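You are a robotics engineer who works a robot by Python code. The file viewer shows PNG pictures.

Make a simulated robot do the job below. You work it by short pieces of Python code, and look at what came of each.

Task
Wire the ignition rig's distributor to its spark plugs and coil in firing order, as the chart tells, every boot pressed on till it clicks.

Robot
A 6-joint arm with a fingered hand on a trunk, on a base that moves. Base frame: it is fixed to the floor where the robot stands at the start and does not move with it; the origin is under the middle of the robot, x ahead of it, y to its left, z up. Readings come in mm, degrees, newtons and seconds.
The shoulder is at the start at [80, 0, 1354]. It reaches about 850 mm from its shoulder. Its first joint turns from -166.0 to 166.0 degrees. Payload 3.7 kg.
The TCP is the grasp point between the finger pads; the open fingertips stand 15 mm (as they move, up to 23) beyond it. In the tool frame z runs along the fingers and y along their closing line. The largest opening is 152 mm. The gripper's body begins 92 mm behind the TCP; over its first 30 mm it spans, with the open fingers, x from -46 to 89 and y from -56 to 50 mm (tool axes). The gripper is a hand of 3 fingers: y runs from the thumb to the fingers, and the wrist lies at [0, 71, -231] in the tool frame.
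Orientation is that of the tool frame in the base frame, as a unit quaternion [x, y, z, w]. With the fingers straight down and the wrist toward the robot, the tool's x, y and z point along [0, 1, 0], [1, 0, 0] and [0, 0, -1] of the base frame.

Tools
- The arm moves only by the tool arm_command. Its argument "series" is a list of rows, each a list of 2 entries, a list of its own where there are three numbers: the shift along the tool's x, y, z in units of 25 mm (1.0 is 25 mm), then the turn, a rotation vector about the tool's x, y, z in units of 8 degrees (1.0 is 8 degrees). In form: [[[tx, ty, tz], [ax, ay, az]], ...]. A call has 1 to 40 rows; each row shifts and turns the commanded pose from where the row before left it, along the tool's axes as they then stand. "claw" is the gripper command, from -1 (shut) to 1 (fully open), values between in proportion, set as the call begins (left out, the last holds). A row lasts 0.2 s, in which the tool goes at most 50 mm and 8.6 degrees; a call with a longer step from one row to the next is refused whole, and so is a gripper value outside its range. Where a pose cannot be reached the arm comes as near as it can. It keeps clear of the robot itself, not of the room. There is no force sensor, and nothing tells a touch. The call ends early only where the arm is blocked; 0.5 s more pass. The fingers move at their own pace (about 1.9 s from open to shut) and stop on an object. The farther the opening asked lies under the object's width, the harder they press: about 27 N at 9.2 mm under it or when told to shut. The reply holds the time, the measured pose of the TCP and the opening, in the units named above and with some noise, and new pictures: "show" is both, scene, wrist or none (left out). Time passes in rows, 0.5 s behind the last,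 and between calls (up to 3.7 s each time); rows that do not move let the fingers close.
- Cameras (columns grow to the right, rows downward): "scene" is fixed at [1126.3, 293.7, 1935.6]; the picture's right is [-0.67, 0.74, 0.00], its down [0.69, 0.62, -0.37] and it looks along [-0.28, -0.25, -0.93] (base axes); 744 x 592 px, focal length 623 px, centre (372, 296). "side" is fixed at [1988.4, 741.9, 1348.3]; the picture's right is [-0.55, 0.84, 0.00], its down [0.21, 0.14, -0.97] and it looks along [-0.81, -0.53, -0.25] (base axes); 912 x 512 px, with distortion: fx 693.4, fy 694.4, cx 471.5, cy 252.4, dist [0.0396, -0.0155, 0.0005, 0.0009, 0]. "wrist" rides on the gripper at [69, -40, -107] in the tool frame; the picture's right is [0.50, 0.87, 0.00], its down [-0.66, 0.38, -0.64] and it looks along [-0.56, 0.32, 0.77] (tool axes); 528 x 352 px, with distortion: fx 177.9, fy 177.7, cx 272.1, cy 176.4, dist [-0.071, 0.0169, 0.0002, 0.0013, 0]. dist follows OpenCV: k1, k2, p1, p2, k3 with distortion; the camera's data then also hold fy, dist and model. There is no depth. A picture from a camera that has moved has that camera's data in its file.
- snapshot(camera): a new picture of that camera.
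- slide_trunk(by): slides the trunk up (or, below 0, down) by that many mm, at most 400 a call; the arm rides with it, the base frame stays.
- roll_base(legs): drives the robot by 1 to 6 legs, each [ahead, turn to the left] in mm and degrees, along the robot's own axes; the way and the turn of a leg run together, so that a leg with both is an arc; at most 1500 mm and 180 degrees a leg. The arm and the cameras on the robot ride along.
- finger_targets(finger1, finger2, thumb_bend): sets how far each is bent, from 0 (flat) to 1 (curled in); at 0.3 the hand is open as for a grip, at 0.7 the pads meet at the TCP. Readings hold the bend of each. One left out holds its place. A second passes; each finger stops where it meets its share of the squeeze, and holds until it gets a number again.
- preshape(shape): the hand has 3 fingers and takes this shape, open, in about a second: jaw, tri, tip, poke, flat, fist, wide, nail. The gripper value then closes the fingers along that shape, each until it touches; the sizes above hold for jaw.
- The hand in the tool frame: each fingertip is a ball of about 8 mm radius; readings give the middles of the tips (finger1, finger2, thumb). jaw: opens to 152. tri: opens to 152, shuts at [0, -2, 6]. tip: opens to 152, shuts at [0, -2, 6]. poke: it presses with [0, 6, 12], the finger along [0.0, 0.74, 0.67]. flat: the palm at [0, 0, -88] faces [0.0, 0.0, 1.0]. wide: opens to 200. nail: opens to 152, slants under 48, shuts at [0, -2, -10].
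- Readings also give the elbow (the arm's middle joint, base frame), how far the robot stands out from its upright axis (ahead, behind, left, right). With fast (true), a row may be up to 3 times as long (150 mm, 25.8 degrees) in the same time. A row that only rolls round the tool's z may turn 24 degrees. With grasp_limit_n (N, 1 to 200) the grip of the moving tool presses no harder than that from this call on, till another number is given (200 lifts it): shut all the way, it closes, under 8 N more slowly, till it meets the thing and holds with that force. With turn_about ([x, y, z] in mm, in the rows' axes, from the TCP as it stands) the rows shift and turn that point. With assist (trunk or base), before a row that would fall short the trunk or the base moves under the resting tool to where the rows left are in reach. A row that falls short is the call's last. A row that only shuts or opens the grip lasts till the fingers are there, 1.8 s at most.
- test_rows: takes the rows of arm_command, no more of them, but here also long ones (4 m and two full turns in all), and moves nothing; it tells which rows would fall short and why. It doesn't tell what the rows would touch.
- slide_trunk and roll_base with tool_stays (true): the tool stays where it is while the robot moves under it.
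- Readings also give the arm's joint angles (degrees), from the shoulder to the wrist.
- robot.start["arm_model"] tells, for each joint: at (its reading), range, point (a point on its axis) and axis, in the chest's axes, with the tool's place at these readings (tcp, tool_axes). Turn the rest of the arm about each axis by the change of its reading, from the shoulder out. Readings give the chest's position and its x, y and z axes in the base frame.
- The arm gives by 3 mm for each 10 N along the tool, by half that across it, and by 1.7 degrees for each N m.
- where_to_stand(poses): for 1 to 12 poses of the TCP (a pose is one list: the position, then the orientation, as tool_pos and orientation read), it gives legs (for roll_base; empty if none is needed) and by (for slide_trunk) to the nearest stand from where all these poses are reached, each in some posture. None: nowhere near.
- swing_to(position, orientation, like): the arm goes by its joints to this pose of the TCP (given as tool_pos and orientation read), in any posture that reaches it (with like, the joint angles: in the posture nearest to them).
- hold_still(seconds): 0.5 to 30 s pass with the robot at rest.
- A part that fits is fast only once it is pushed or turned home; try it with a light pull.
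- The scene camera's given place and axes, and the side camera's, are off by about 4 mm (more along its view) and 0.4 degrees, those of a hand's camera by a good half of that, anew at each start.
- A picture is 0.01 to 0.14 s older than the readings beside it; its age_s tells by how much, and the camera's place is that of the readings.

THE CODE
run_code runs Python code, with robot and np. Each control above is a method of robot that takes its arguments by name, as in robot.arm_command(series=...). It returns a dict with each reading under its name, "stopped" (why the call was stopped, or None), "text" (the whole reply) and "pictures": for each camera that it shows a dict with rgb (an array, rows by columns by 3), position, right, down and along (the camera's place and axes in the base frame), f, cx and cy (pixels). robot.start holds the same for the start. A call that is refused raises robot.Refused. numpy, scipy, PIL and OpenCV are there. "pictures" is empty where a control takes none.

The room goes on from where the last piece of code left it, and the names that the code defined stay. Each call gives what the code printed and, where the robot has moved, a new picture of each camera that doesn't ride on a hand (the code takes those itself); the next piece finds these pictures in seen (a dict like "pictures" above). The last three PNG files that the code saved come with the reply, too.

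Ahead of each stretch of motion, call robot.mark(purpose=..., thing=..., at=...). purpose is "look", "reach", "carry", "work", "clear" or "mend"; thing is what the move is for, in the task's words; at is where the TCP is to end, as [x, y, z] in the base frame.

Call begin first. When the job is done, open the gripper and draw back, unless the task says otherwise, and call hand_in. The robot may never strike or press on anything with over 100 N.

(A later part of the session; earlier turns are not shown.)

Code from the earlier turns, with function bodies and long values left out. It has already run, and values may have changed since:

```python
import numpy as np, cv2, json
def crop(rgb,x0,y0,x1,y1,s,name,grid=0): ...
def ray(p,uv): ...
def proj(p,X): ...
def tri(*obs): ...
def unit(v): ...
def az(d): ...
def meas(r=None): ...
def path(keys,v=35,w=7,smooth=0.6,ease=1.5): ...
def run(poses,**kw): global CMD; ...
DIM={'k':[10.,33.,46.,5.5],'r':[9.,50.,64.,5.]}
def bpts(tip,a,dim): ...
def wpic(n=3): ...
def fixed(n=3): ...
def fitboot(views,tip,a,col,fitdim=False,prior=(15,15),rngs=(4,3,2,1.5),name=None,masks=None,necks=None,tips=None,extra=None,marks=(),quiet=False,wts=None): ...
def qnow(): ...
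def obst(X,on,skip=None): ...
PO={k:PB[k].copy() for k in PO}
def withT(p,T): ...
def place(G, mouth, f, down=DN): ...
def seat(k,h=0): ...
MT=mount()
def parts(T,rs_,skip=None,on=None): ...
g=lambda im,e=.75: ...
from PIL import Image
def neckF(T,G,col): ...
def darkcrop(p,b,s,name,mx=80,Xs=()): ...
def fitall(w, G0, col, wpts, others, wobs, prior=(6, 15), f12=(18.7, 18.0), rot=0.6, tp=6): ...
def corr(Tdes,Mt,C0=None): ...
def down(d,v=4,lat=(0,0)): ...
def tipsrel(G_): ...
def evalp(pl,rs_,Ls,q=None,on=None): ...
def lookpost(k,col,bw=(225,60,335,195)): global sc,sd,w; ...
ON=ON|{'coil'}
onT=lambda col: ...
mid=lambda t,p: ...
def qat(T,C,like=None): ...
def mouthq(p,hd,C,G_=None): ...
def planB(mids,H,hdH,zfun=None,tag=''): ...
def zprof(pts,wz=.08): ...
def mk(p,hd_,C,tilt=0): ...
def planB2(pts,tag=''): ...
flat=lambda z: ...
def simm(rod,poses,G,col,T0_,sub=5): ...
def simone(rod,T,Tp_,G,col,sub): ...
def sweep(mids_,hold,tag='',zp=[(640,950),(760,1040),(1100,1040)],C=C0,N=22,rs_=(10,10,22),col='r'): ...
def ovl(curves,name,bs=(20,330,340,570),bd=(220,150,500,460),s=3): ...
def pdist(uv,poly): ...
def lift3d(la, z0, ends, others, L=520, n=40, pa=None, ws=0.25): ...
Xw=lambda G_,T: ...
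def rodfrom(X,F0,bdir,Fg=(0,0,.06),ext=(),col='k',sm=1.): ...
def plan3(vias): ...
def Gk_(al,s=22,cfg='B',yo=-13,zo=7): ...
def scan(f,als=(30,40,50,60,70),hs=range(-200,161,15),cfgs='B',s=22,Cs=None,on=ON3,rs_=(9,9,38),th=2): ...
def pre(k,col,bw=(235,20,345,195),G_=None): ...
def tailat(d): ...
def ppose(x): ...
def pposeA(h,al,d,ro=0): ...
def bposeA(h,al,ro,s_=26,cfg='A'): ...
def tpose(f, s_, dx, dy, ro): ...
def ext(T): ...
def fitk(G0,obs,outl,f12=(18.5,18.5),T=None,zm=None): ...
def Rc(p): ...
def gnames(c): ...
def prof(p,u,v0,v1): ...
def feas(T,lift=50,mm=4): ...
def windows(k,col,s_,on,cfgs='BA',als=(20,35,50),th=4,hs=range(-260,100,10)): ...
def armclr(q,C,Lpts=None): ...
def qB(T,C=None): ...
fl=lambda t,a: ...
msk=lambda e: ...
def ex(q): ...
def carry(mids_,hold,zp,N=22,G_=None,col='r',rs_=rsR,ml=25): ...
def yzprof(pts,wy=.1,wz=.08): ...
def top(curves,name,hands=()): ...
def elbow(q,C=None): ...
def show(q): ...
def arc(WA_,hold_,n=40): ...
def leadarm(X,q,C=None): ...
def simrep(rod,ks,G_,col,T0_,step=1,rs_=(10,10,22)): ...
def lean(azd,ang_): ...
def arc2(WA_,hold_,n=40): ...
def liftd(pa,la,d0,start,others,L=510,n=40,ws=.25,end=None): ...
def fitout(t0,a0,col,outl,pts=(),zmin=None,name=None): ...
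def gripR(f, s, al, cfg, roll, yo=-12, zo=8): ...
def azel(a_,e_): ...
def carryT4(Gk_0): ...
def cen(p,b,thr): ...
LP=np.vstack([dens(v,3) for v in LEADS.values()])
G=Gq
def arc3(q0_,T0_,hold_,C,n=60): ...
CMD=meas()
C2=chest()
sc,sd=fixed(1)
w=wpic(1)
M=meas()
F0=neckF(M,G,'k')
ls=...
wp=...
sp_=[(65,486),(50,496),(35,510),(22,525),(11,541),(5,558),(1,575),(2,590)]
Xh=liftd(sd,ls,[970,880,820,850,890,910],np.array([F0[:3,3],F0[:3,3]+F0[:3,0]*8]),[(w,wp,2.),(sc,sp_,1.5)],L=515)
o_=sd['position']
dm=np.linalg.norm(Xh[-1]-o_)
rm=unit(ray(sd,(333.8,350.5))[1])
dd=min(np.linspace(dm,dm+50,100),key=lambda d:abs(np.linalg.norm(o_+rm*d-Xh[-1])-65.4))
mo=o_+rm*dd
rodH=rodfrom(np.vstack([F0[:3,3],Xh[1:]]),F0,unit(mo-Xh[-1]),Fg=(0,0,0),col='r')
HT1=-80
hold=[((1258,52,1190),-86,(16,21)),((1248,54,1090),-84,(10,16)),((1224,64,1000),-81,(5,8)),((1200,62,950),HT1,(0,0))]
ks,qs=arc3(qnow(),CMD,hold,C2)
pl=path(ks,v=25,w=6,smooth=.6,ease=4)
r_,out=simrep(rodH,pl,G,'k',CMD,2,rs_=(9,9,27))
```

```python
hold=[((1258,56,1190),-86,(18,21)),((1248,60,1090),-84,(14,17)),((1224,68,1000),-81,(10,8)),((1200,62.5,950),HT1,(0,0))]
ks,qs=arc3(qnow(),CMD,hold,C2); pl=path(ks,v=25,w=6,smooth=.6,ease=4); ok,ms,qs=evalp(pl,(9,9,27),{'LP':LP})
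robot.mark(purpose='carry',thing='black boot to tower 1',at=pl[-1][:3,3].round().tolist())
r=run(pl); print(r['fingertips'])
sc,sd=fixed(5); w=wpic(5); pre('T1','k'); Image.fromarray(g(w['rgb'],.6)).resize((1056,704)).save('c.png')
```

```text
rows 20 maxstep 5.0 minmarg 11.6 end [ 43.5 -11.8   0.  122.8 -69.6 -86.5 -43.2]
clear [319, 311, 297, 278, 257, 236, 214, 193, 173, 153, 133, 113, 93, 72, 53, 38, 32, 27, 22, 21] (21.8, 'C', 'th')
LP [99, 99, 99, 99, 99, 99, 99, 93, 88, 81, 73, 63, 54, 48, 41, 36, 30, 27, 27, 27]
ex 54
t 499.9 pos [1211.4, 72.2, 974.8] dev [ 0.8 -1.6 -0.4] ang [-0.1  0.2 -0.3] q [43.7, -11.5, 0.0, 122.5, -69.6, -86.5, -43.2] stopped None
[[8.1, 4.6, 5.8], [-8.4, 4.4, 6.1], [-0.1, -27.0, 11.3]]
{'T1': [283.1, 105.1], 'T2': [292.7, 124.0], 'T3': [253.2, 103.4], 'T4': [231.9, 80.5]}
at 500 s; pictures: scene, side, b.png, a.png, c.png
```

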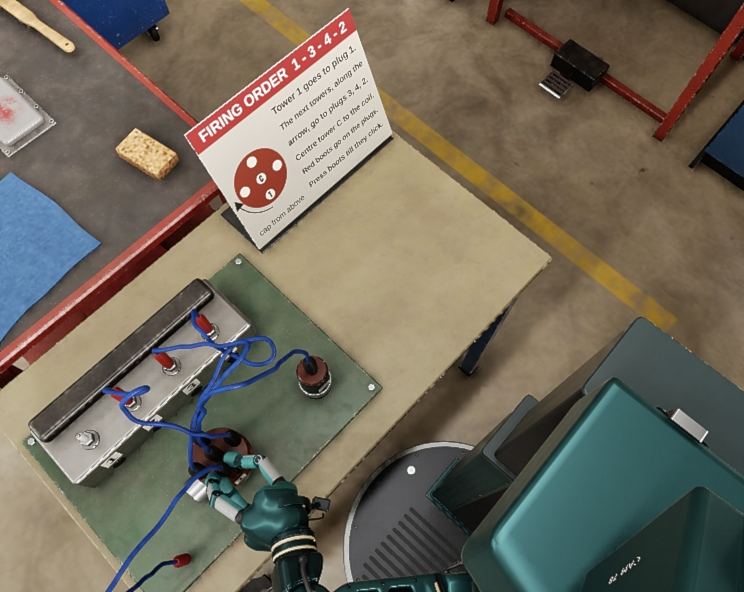

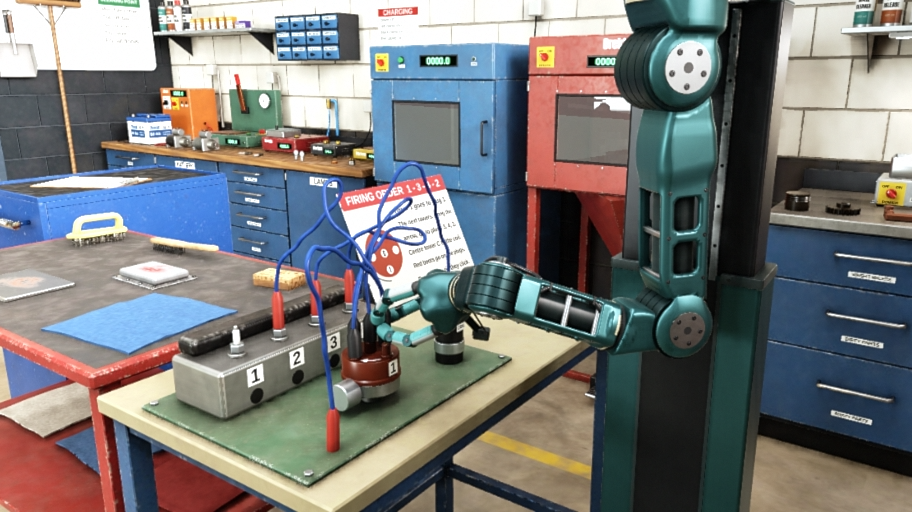

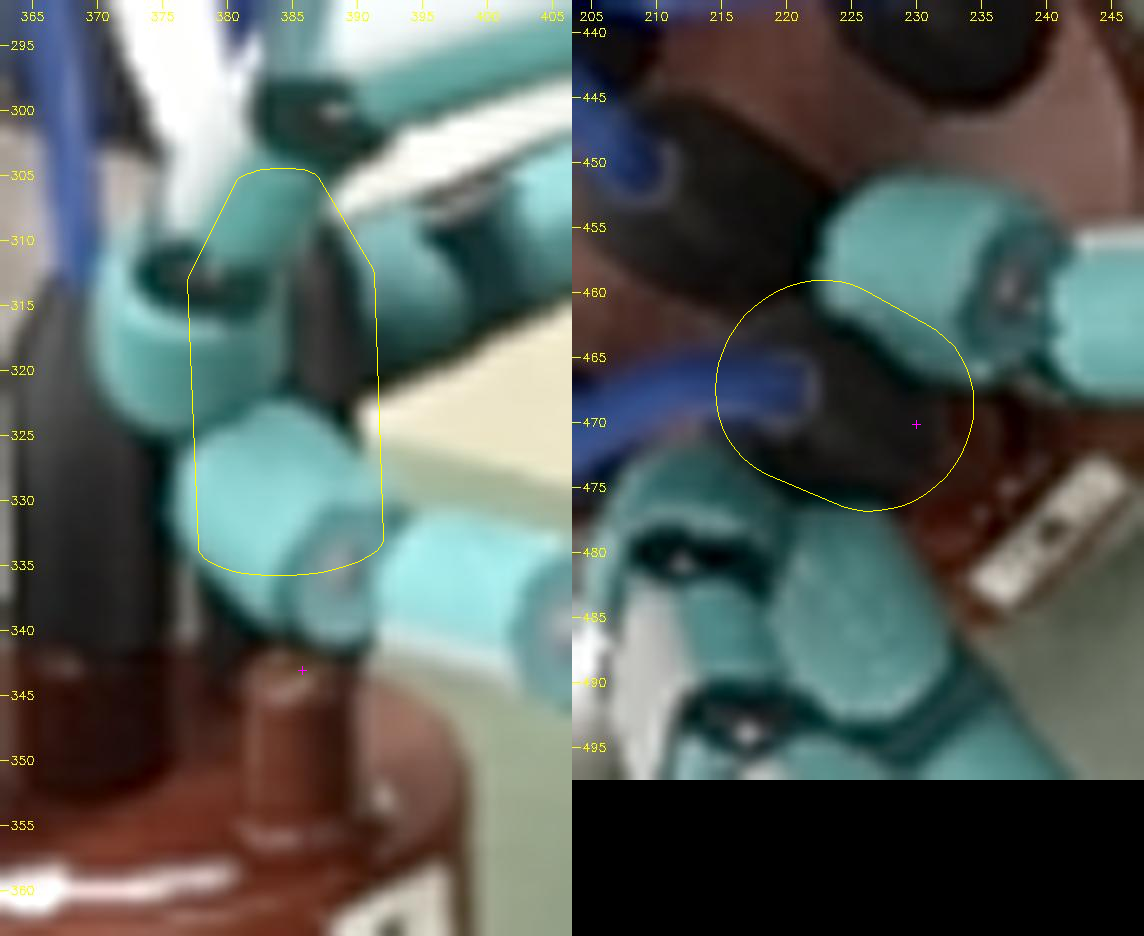

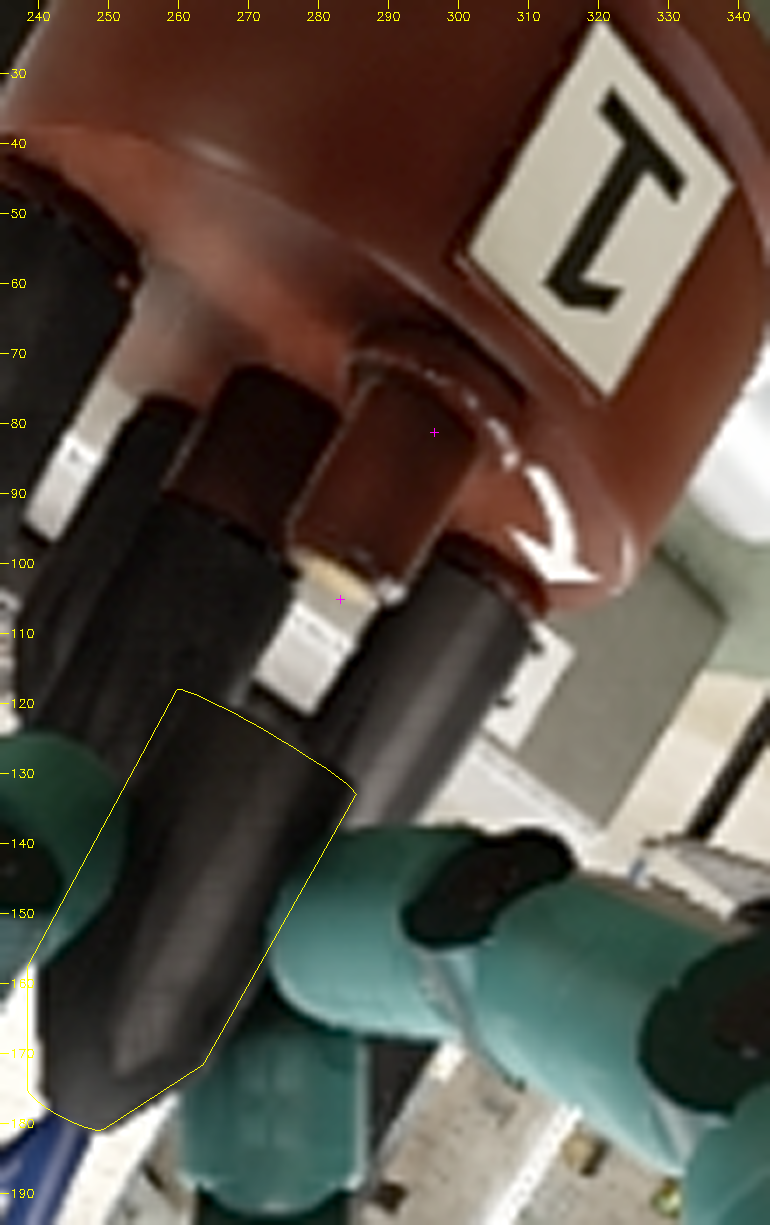

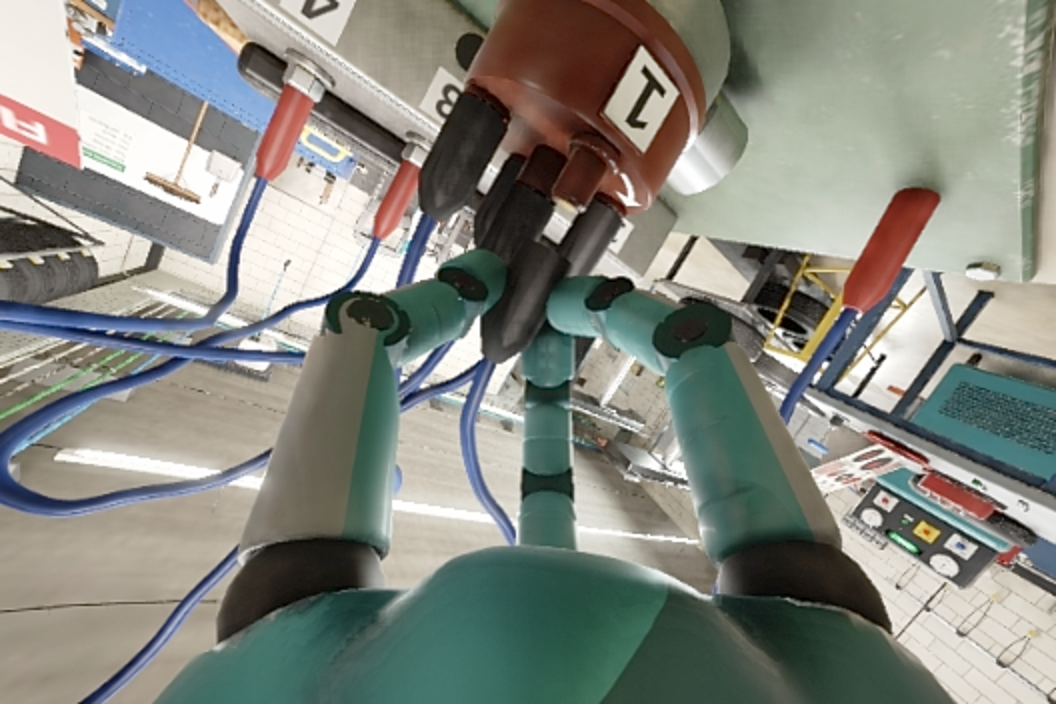

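```python
w=wpic(8); sc,sd=fixed(6)
darkcrop(w,(232,90,302,190),13,'a.png',mx=70)
ims=[]
for p,b,s,e in ((sc,(208,452,243,484),22,.5),(w,(268,60,318,115),14,.6)):
    crop(g(p['rgb'],e),*b,s,'tmp.jpg',5); ims.append(np.array(Image.open('tmp.jpg')))
H_=max(i.shape[0] for i in ims); Image.fromarray(np.hstack([np.pad(i,((0,H_-i.shape[0]),(0,0),(0,0))) for i in ims])).save('b.png')
wv=withT(w,meas()@MT); print({k:proj(wv,X).round(1).tolist() for k,X in dict(T1=PO['T1'],T1s=seat('T1'),T4n=seat('T4',46.1),p4n=seat('p4',65.4),p3n=seat('p3',65.4)).items()})
ims=[]
for b in ((115,70,150,105),(172,100,207,135),(197,90,232,125)):
    crop(g(w['rgb'],.6),*b,15,'tmp.jpg',5); ims.append(np.array(Image.open('tmp.jpg')))
Image.fromarray(np.hstack(ims)).save('c.png')
```

```text
{'T1': [285.3, 104.6], 'T1s': [299.1, 80.6], 'T4n': [218.2, 108.8], 'p4n': [133.4, 90.2], 'p3n': [190.6, 119.6]}
at 500 s; pictures: a.png, b.png, c.png
```

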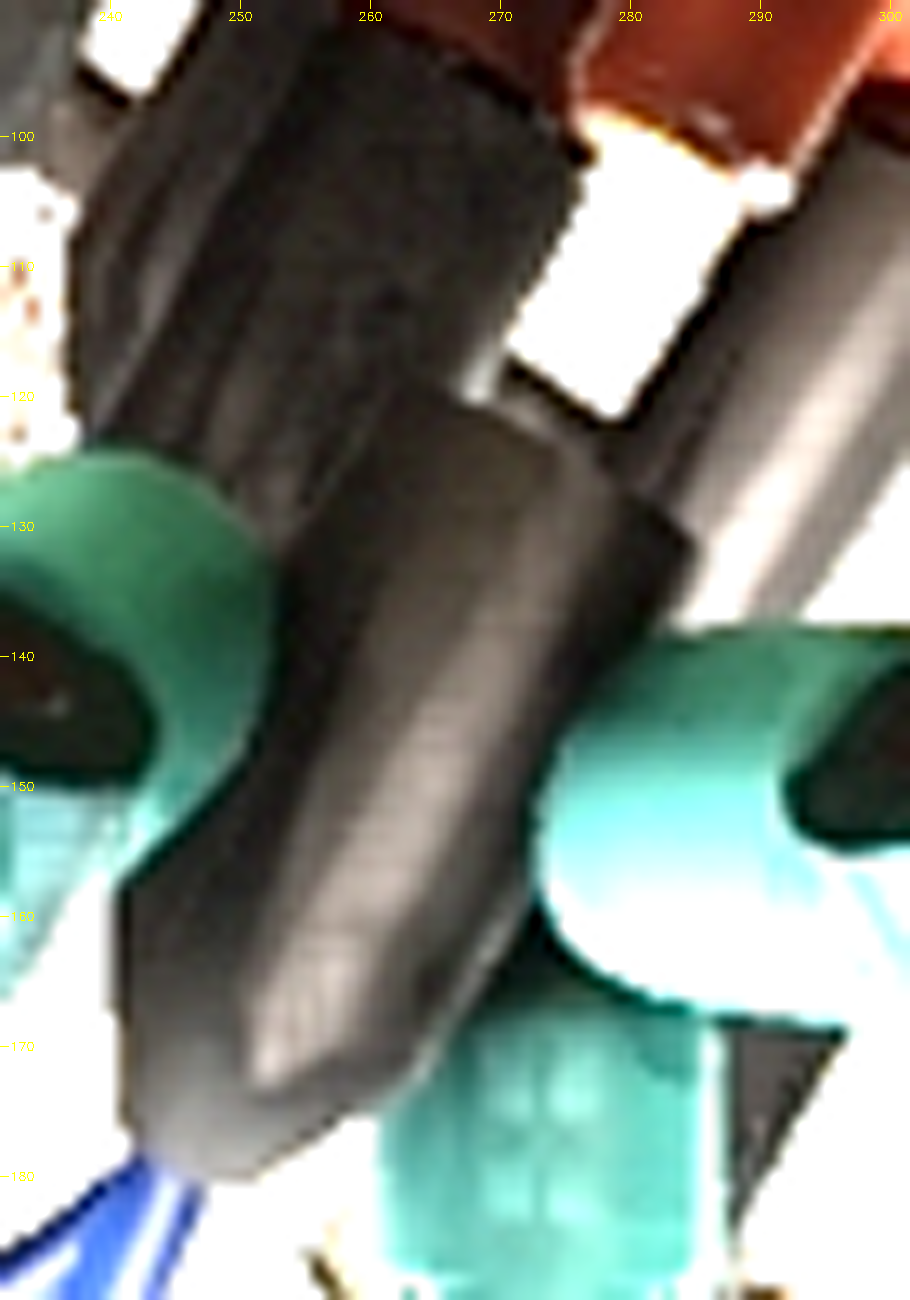

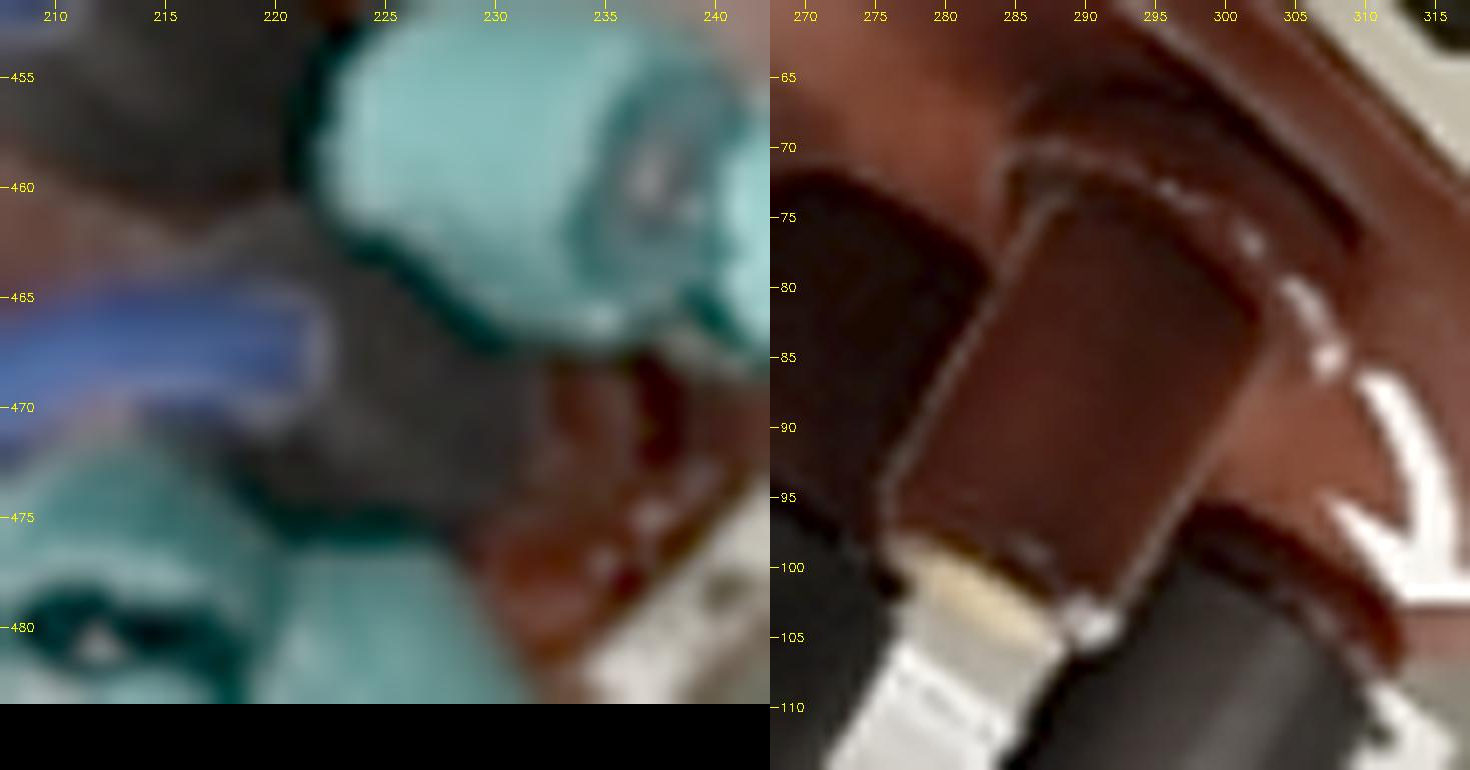

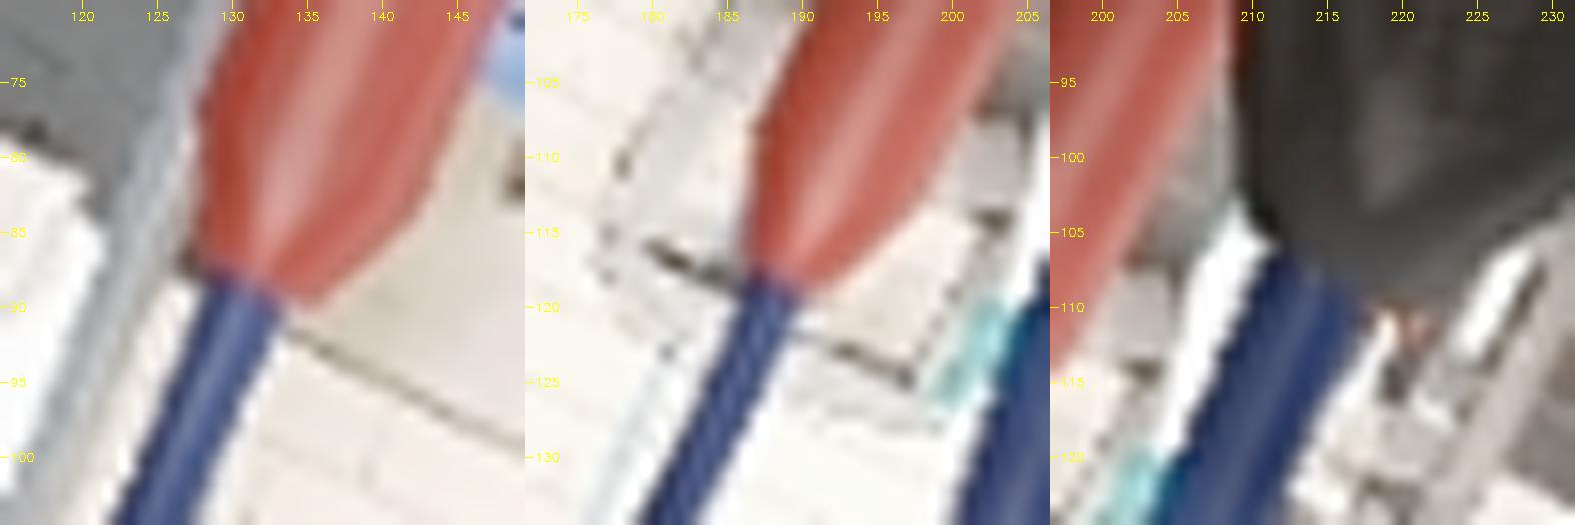

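```python
P_=[(262,118.5),(268,120.8),(275,124.5),(281,128.5),(285.3,131.8),(283.3,136.5),(272.5,159),(268,166),(263,173),(256,177),(250,180.5),(241,176),(240.3,168),(240.2,159),(255,129),(258.5,123.5)]
G1,Mt=fitall(w,G,'k',P_,[(sc,[(217,462.0),(220,460.6),(232,468),(232,472),(230.2,475.2)],np.array((219.3,467.3))),(sd,[(391,314),(390.6,320)],None)],[(PO['T1'],np.array((282.3,102.3))),(seat('T4',46.1),np.array((215.3,107.8))),(seat('p4',65.4),np.array((131.2,88.5))),(seat('p3',65.4),np.array((188.5,118.3)))],f12=(17.8,17.))
tipsrel(G1); C00=CMD.copy()
for hd in (-85,-80,-75):
  for h in (0,-4):
    T=place(G1,seat('T1',h),hd); print(hd,h,parts(T,(9,9,27),skip='T1'))
```

```text
G [ 17.  -10.9  23.3] [88.   4.3 47.3] tilt 28.2 pose off [ 1.5  3.   0.3 -0.1 -0.3  0.5] px off [-0.2 -0.  -0.6 -0. ] cost 12.5
world mouth [1203.8   59.5  950.2] axis [  0.2  -4.2 -99.9]
G [ 17.  -10.9  23.3] [88.   4.3 47.3] s [15.5 29.9 21.5] h [-11.6  -3.5  -2.1] lat [ 15.9  16.5 -15.2]
-85 0 {'f1': (9.2, 'cap'), 'f2': (23.4, 'cap'), 'th': (17.9, 'cap'), 'palm': (101.9, 'cap'), 'wrist': (166.8, 'table'), 'cam': (92.6, 'table')}
-85 -4 {'f1': (5.5, 'cap'), 'f2': (19.4, 'cap'), 'th': (13.9, 'cap'), 'palm': (99.8, 'cap'), 'wrist': (162.8, 'table'), 'cam': (88.6, 'table')}
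-80 0 {'f1': (9.5, 'cap'), 'f2': (23.4, 'cap'), 'th': (17.9, 'cap'), 'palm': (102.1, 'cap'), 'wrist': (166.8, 'table'), 'cam': (92.6, 'table')}
-80 -4 {'f1': (5.8, 'cap'), 'f2': (19.4, 'cap'), 'th': (13.9, 'cap'), 'palm': (99.7, 'cap'), 'wrist': (162.8, 'table'), 'cam': (88.6, 'table')}
-75 0 {'f1': (9.8, 'cap'), 'f2': (23.4, 'cap'), 'th': (17.9, 'cap'), 'palm': (101.5, 'cap'), 'wrist': (166.8, 'table'), 'cam': (92.6, 'table')}
-75 -4 {'f1': (6.1, 'cap'), 'f2': (19.4, 'cap'), 'th': (13.9, 'cap'), 'palm': (99.0, 'cap'), 'wrist': (162.8, 'table'), 'cam': (88.6, 'table')}
at 500 s; pictures: none, as the robot has not moved
```

```python
G=G1
Ta=corr(place(G,seat('T1',27),HT1),Mt,C00); Tb=corr(place(G,seat('T1',9),HT1),Mt,C00)
robot.mark(purpose='carry',thing='black boot onto tower 1',at=Tb[:3,3].round().tolist())
pl=path([CMD,Ta,Tb],v=6,w=2,smooth=.4,ease=1.5); print(len(pl)); r=run(pl); print(r['fingertips'])
lookpost('T1','k')
```

```text
7
t 501.7 pos [1206.9, 72.6, 950.3] dev [ 0.  -1.8  2.7] ang [-0.2 -0.1 -0.2] q [44.8, -11.9, 0.0, 118.9, -68.2, -85.5, -40.7] stopped None
[[6.5, 4.5, 6.6], [-8.4, 4.4, 6.1], [-0.1, -27.0, 11.3]]
at 502 s; pictures: scene, side, b.png, a.png
```

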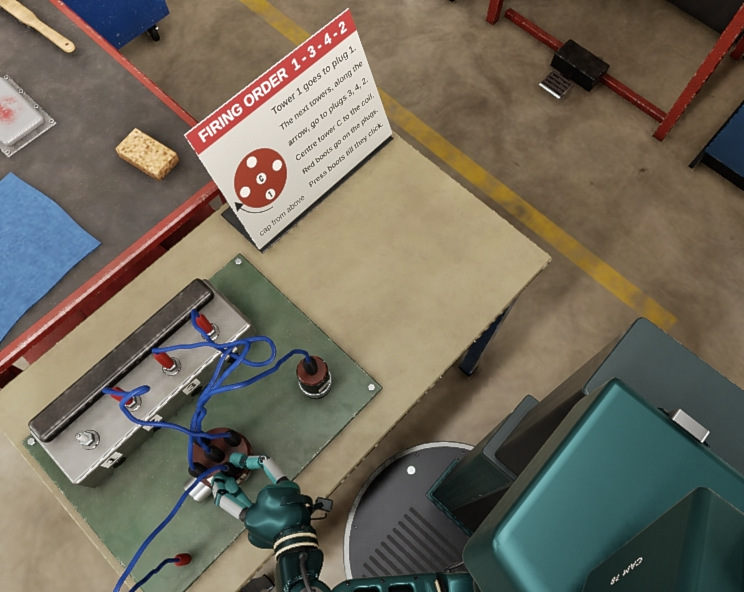

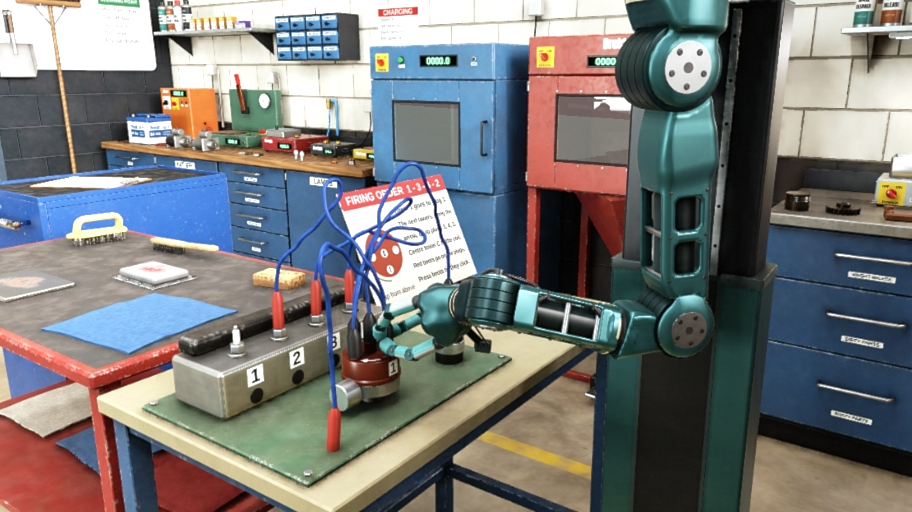

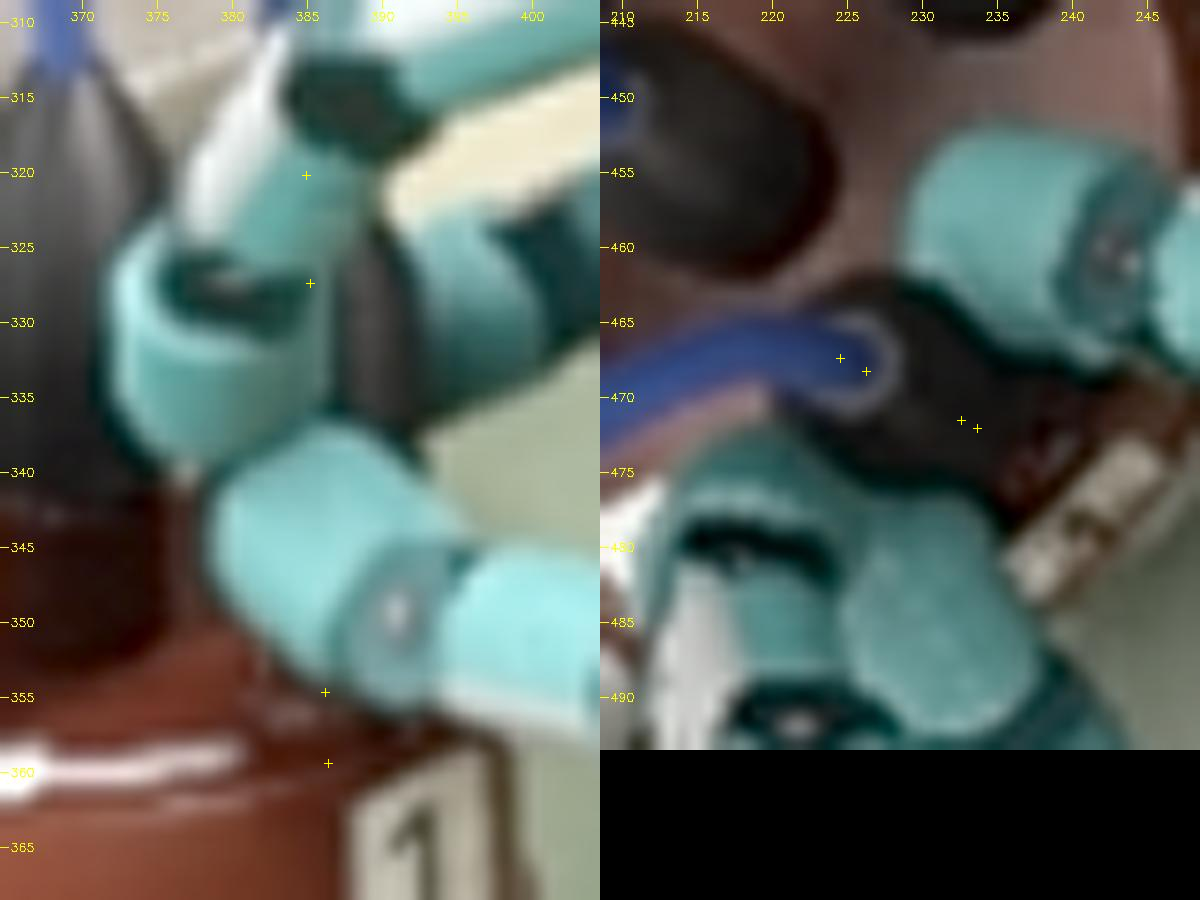

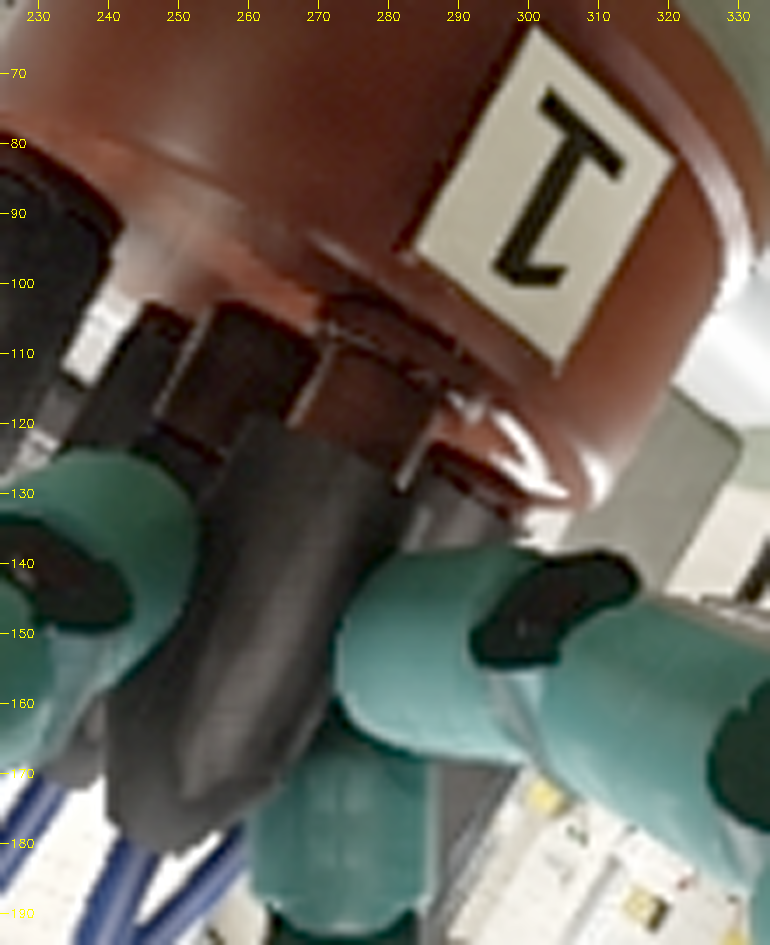

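```python
lt=az(HT1-90)[:2]
robot.mark(purpose='work',thing='press the black boot onto tower 1',at=(CMD[:3,3]+[0,0,-18]).round().tolist())
r=down(14,v=5,lat=lt*1.0); d1=meas()[2,3]-CMD[2,3]
if d1<13: r=down(4,lat=lt*.8)
lookpost('T1','k')
```

```text
t 503.5 pos [1207.6, 74.0, 941.7] dev [ 1.7 -0.2  8.1] ang [-1.4 -0.4  0.1] q [44.8, -12.4, 0.0, 116.8, -68.8, -84.1, -37.6] stopped None
  tips [[8.1, 4.2, 6.9], [-9.1, 5.2, 8.1], [0.3, -25.4, 11.0]]
t 504.5 pos [1206.3, 72.8, 938.8] dev [ 1.2 -1.3  9.2] ang [-1.3 -0.3  0.1] q [44.8, -12.5, 0.0, 116.1, -68.9, -83.8, -36.9] stopped None
  tips [[8.1, 4.2, 6.9], [-9.1, 5.2, 8.1], [0.3, -25.4, 11.0]]
at 505 s; pictures: scene, side, b.png, a.png
```

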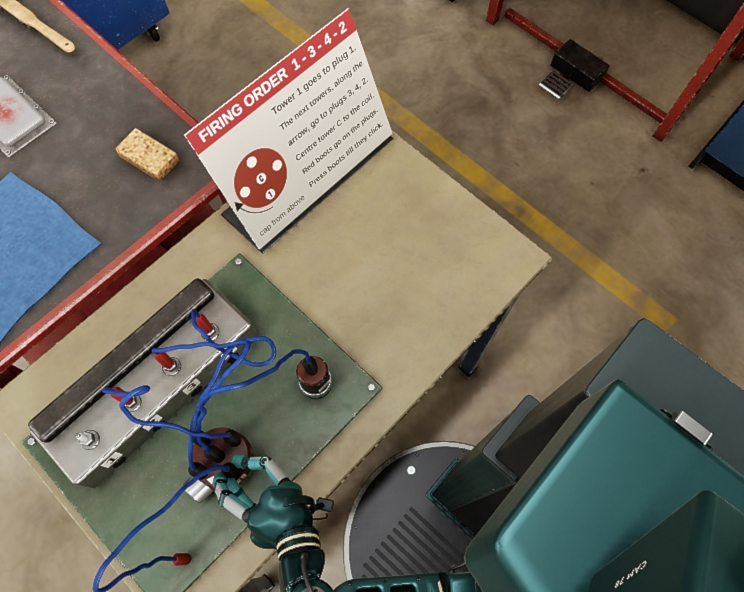

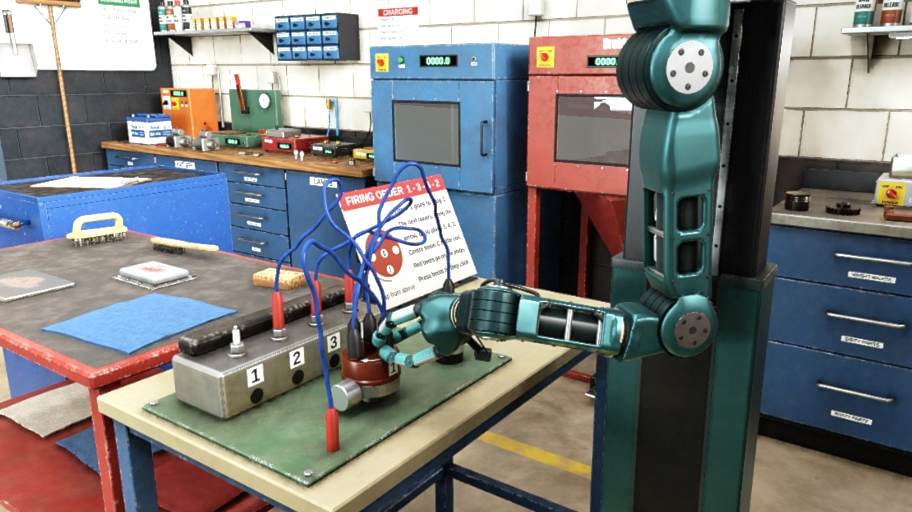

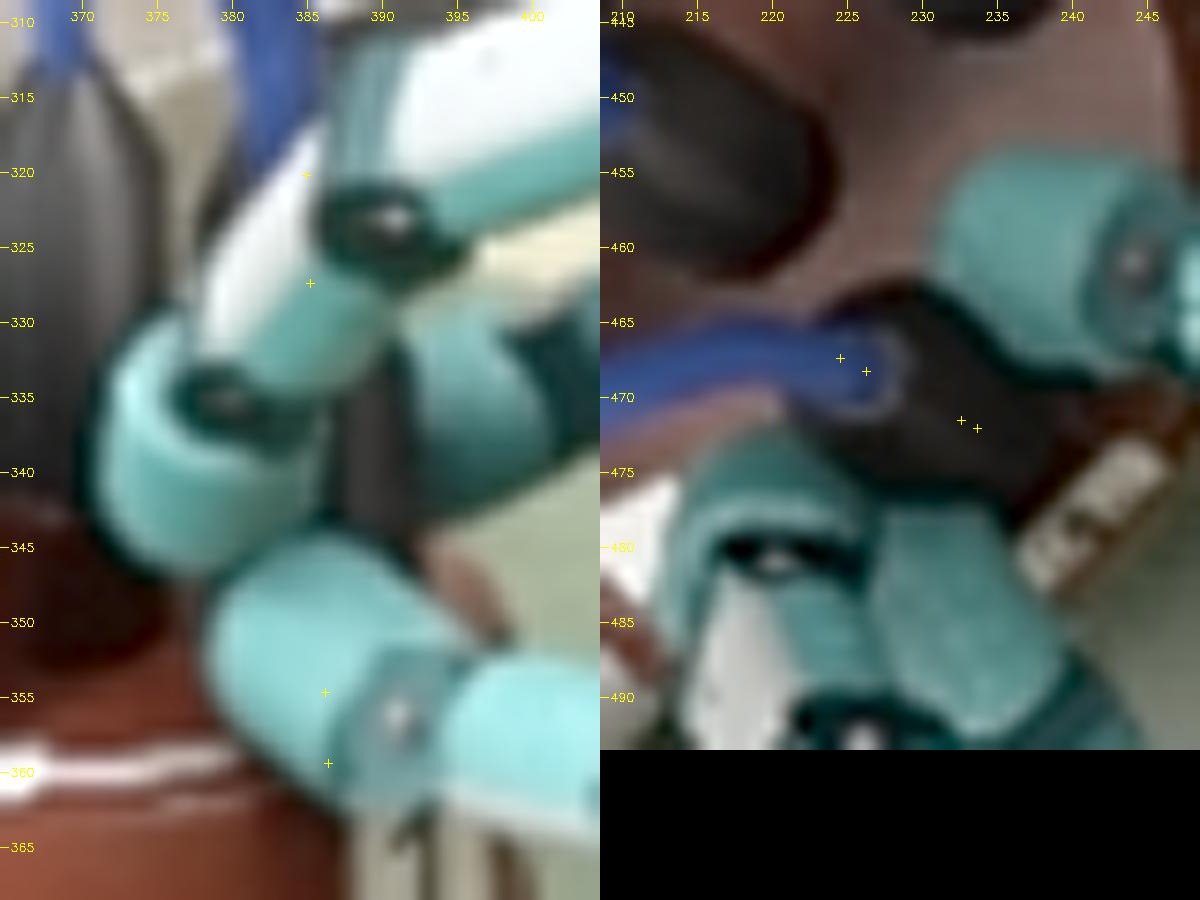

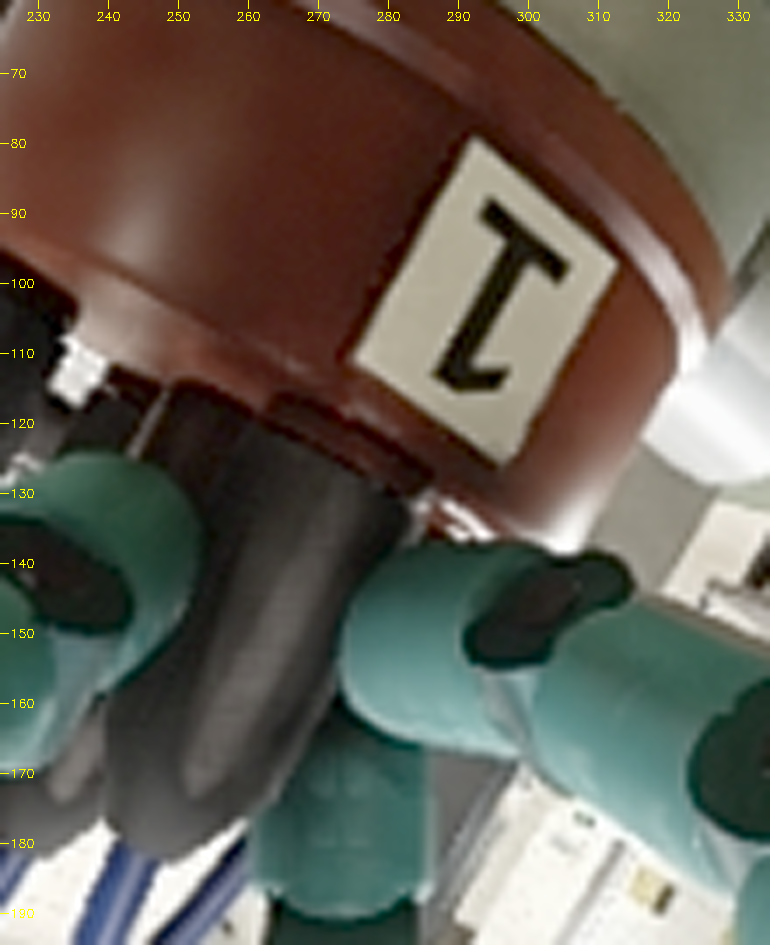

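```python
robot.mark(purpose='work',thing='light pull on the black boot of tower 1',at=(CMD[:3,3]+[0,0,14]).round().tolist())
r=down(-14.5,v=5,lat=-lt*1.8)
lookpost('T1','k')
```

```text
t 506.1 pos [1207.2, 71.5, 939.3] dev [ 0.3 -2.9 -4.8] ang [ 0.4 -0.1 -0.3] q [45.0, -12.1, 0.0, 117.7, -67.8, -85.2, -40.0] stopped None
  tips [[9.8, 6.0, 6.8], [-10.6, 6.9, 6.0], [0.3, -25.4, 11.0]]
at 506 s; pictures: scene, side, b.png, a.png
```

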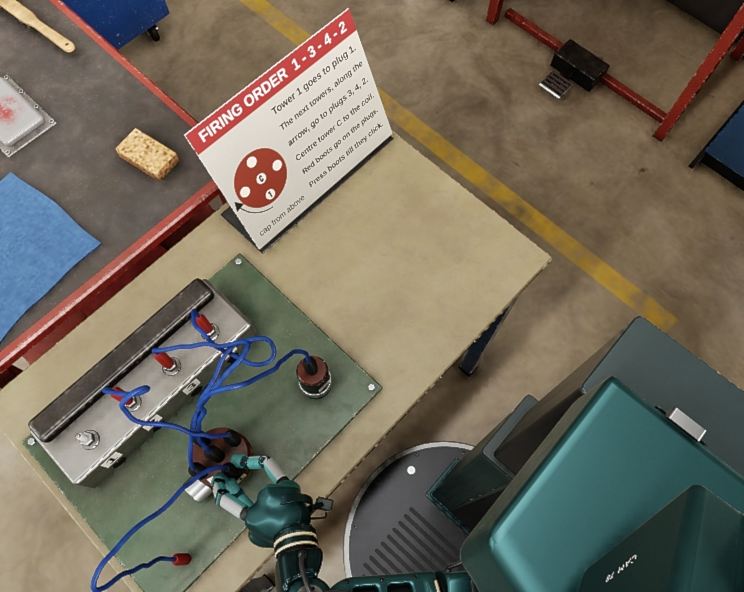

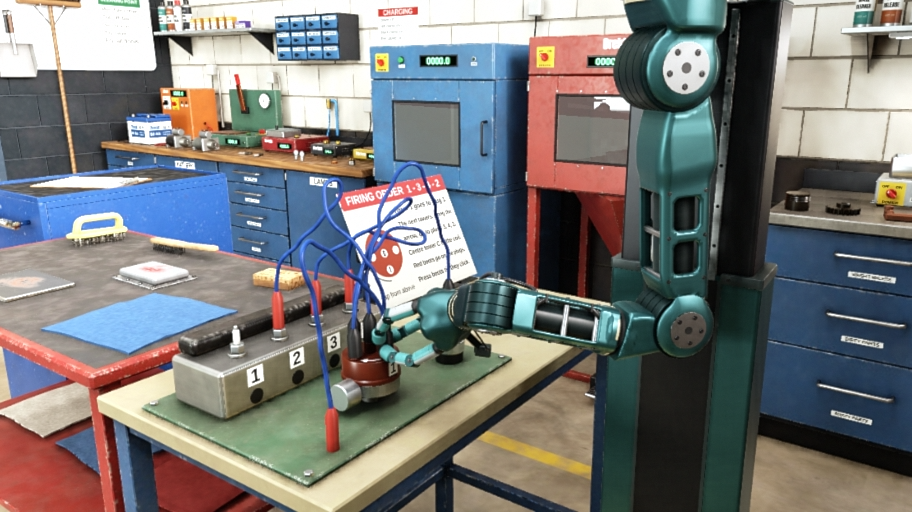

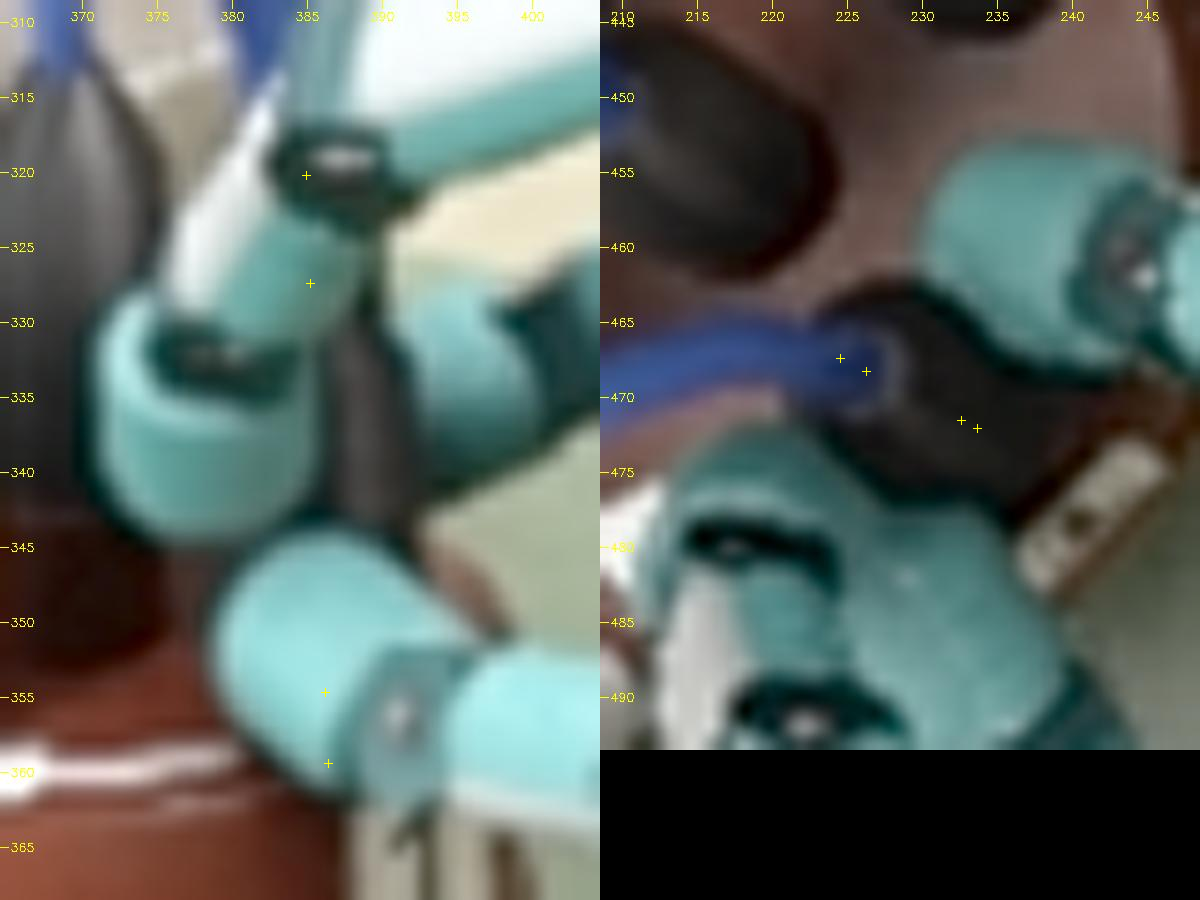

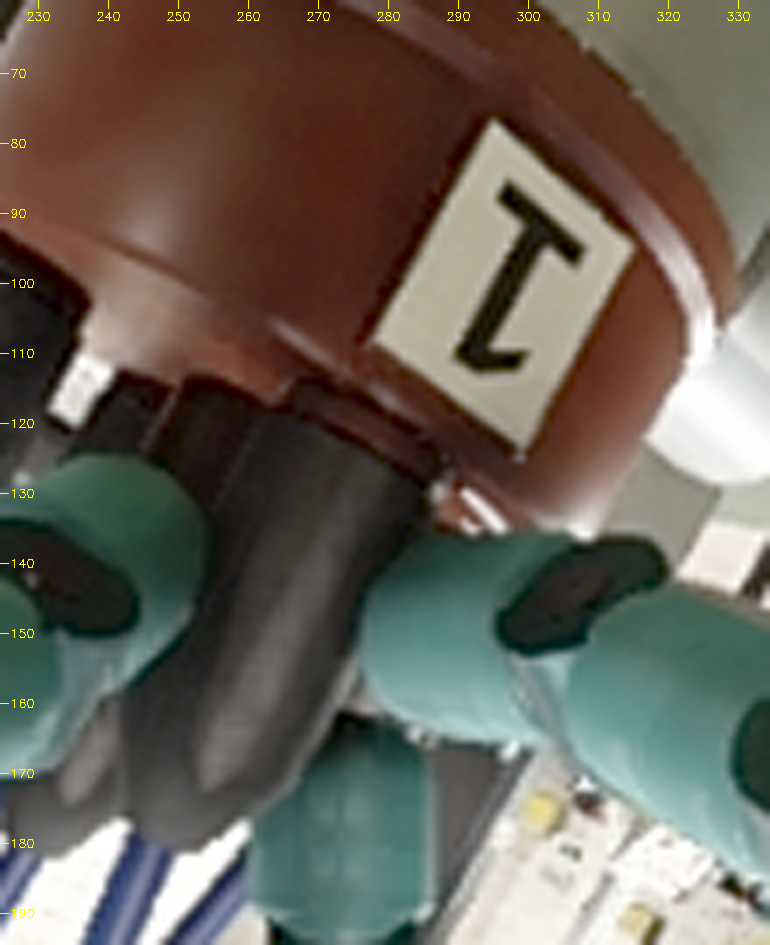

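```python
ON.add('T1'); sc,sd=fixed(6); w=wpic(5); M=meas(); wv=withT(w,M@MT)
crop(g(sc['rgb'],.8),80,455,245,592,8,'b.png',10); crop(g(sd['rgb'],.8),290,230,400,460,6,'c.png',10)
t0=tri((sd,(333,449)),(sc,(187,560)))[0]; n0=tri((sd,(331,409)),(sc,(174,559)))[0]; print(t0,n0)
rf=fitboot([sc,sd],t0,unit(t0-n0),'r',name='a.png',prior=(6,8)); rw=fitboot([wv],rf[0],rf[1],'r',prior=(4,5))
```

```text
[1352.1   88.9  830.1] [1351.2   86.   891.2]
tip [1351.7   86.3  830. ] az 345.8 el -88.8 a [   2.    -0.5 -100. ] [(48, 0.2), (101, 0.25)]
tip [1349.2   85.8  827.3] az 346.4 el -87.3 a [  4.5  -1.1 -99.9] [(155, 0.23)]
at 506 s; pictures: b.png, c.png, a.png
```

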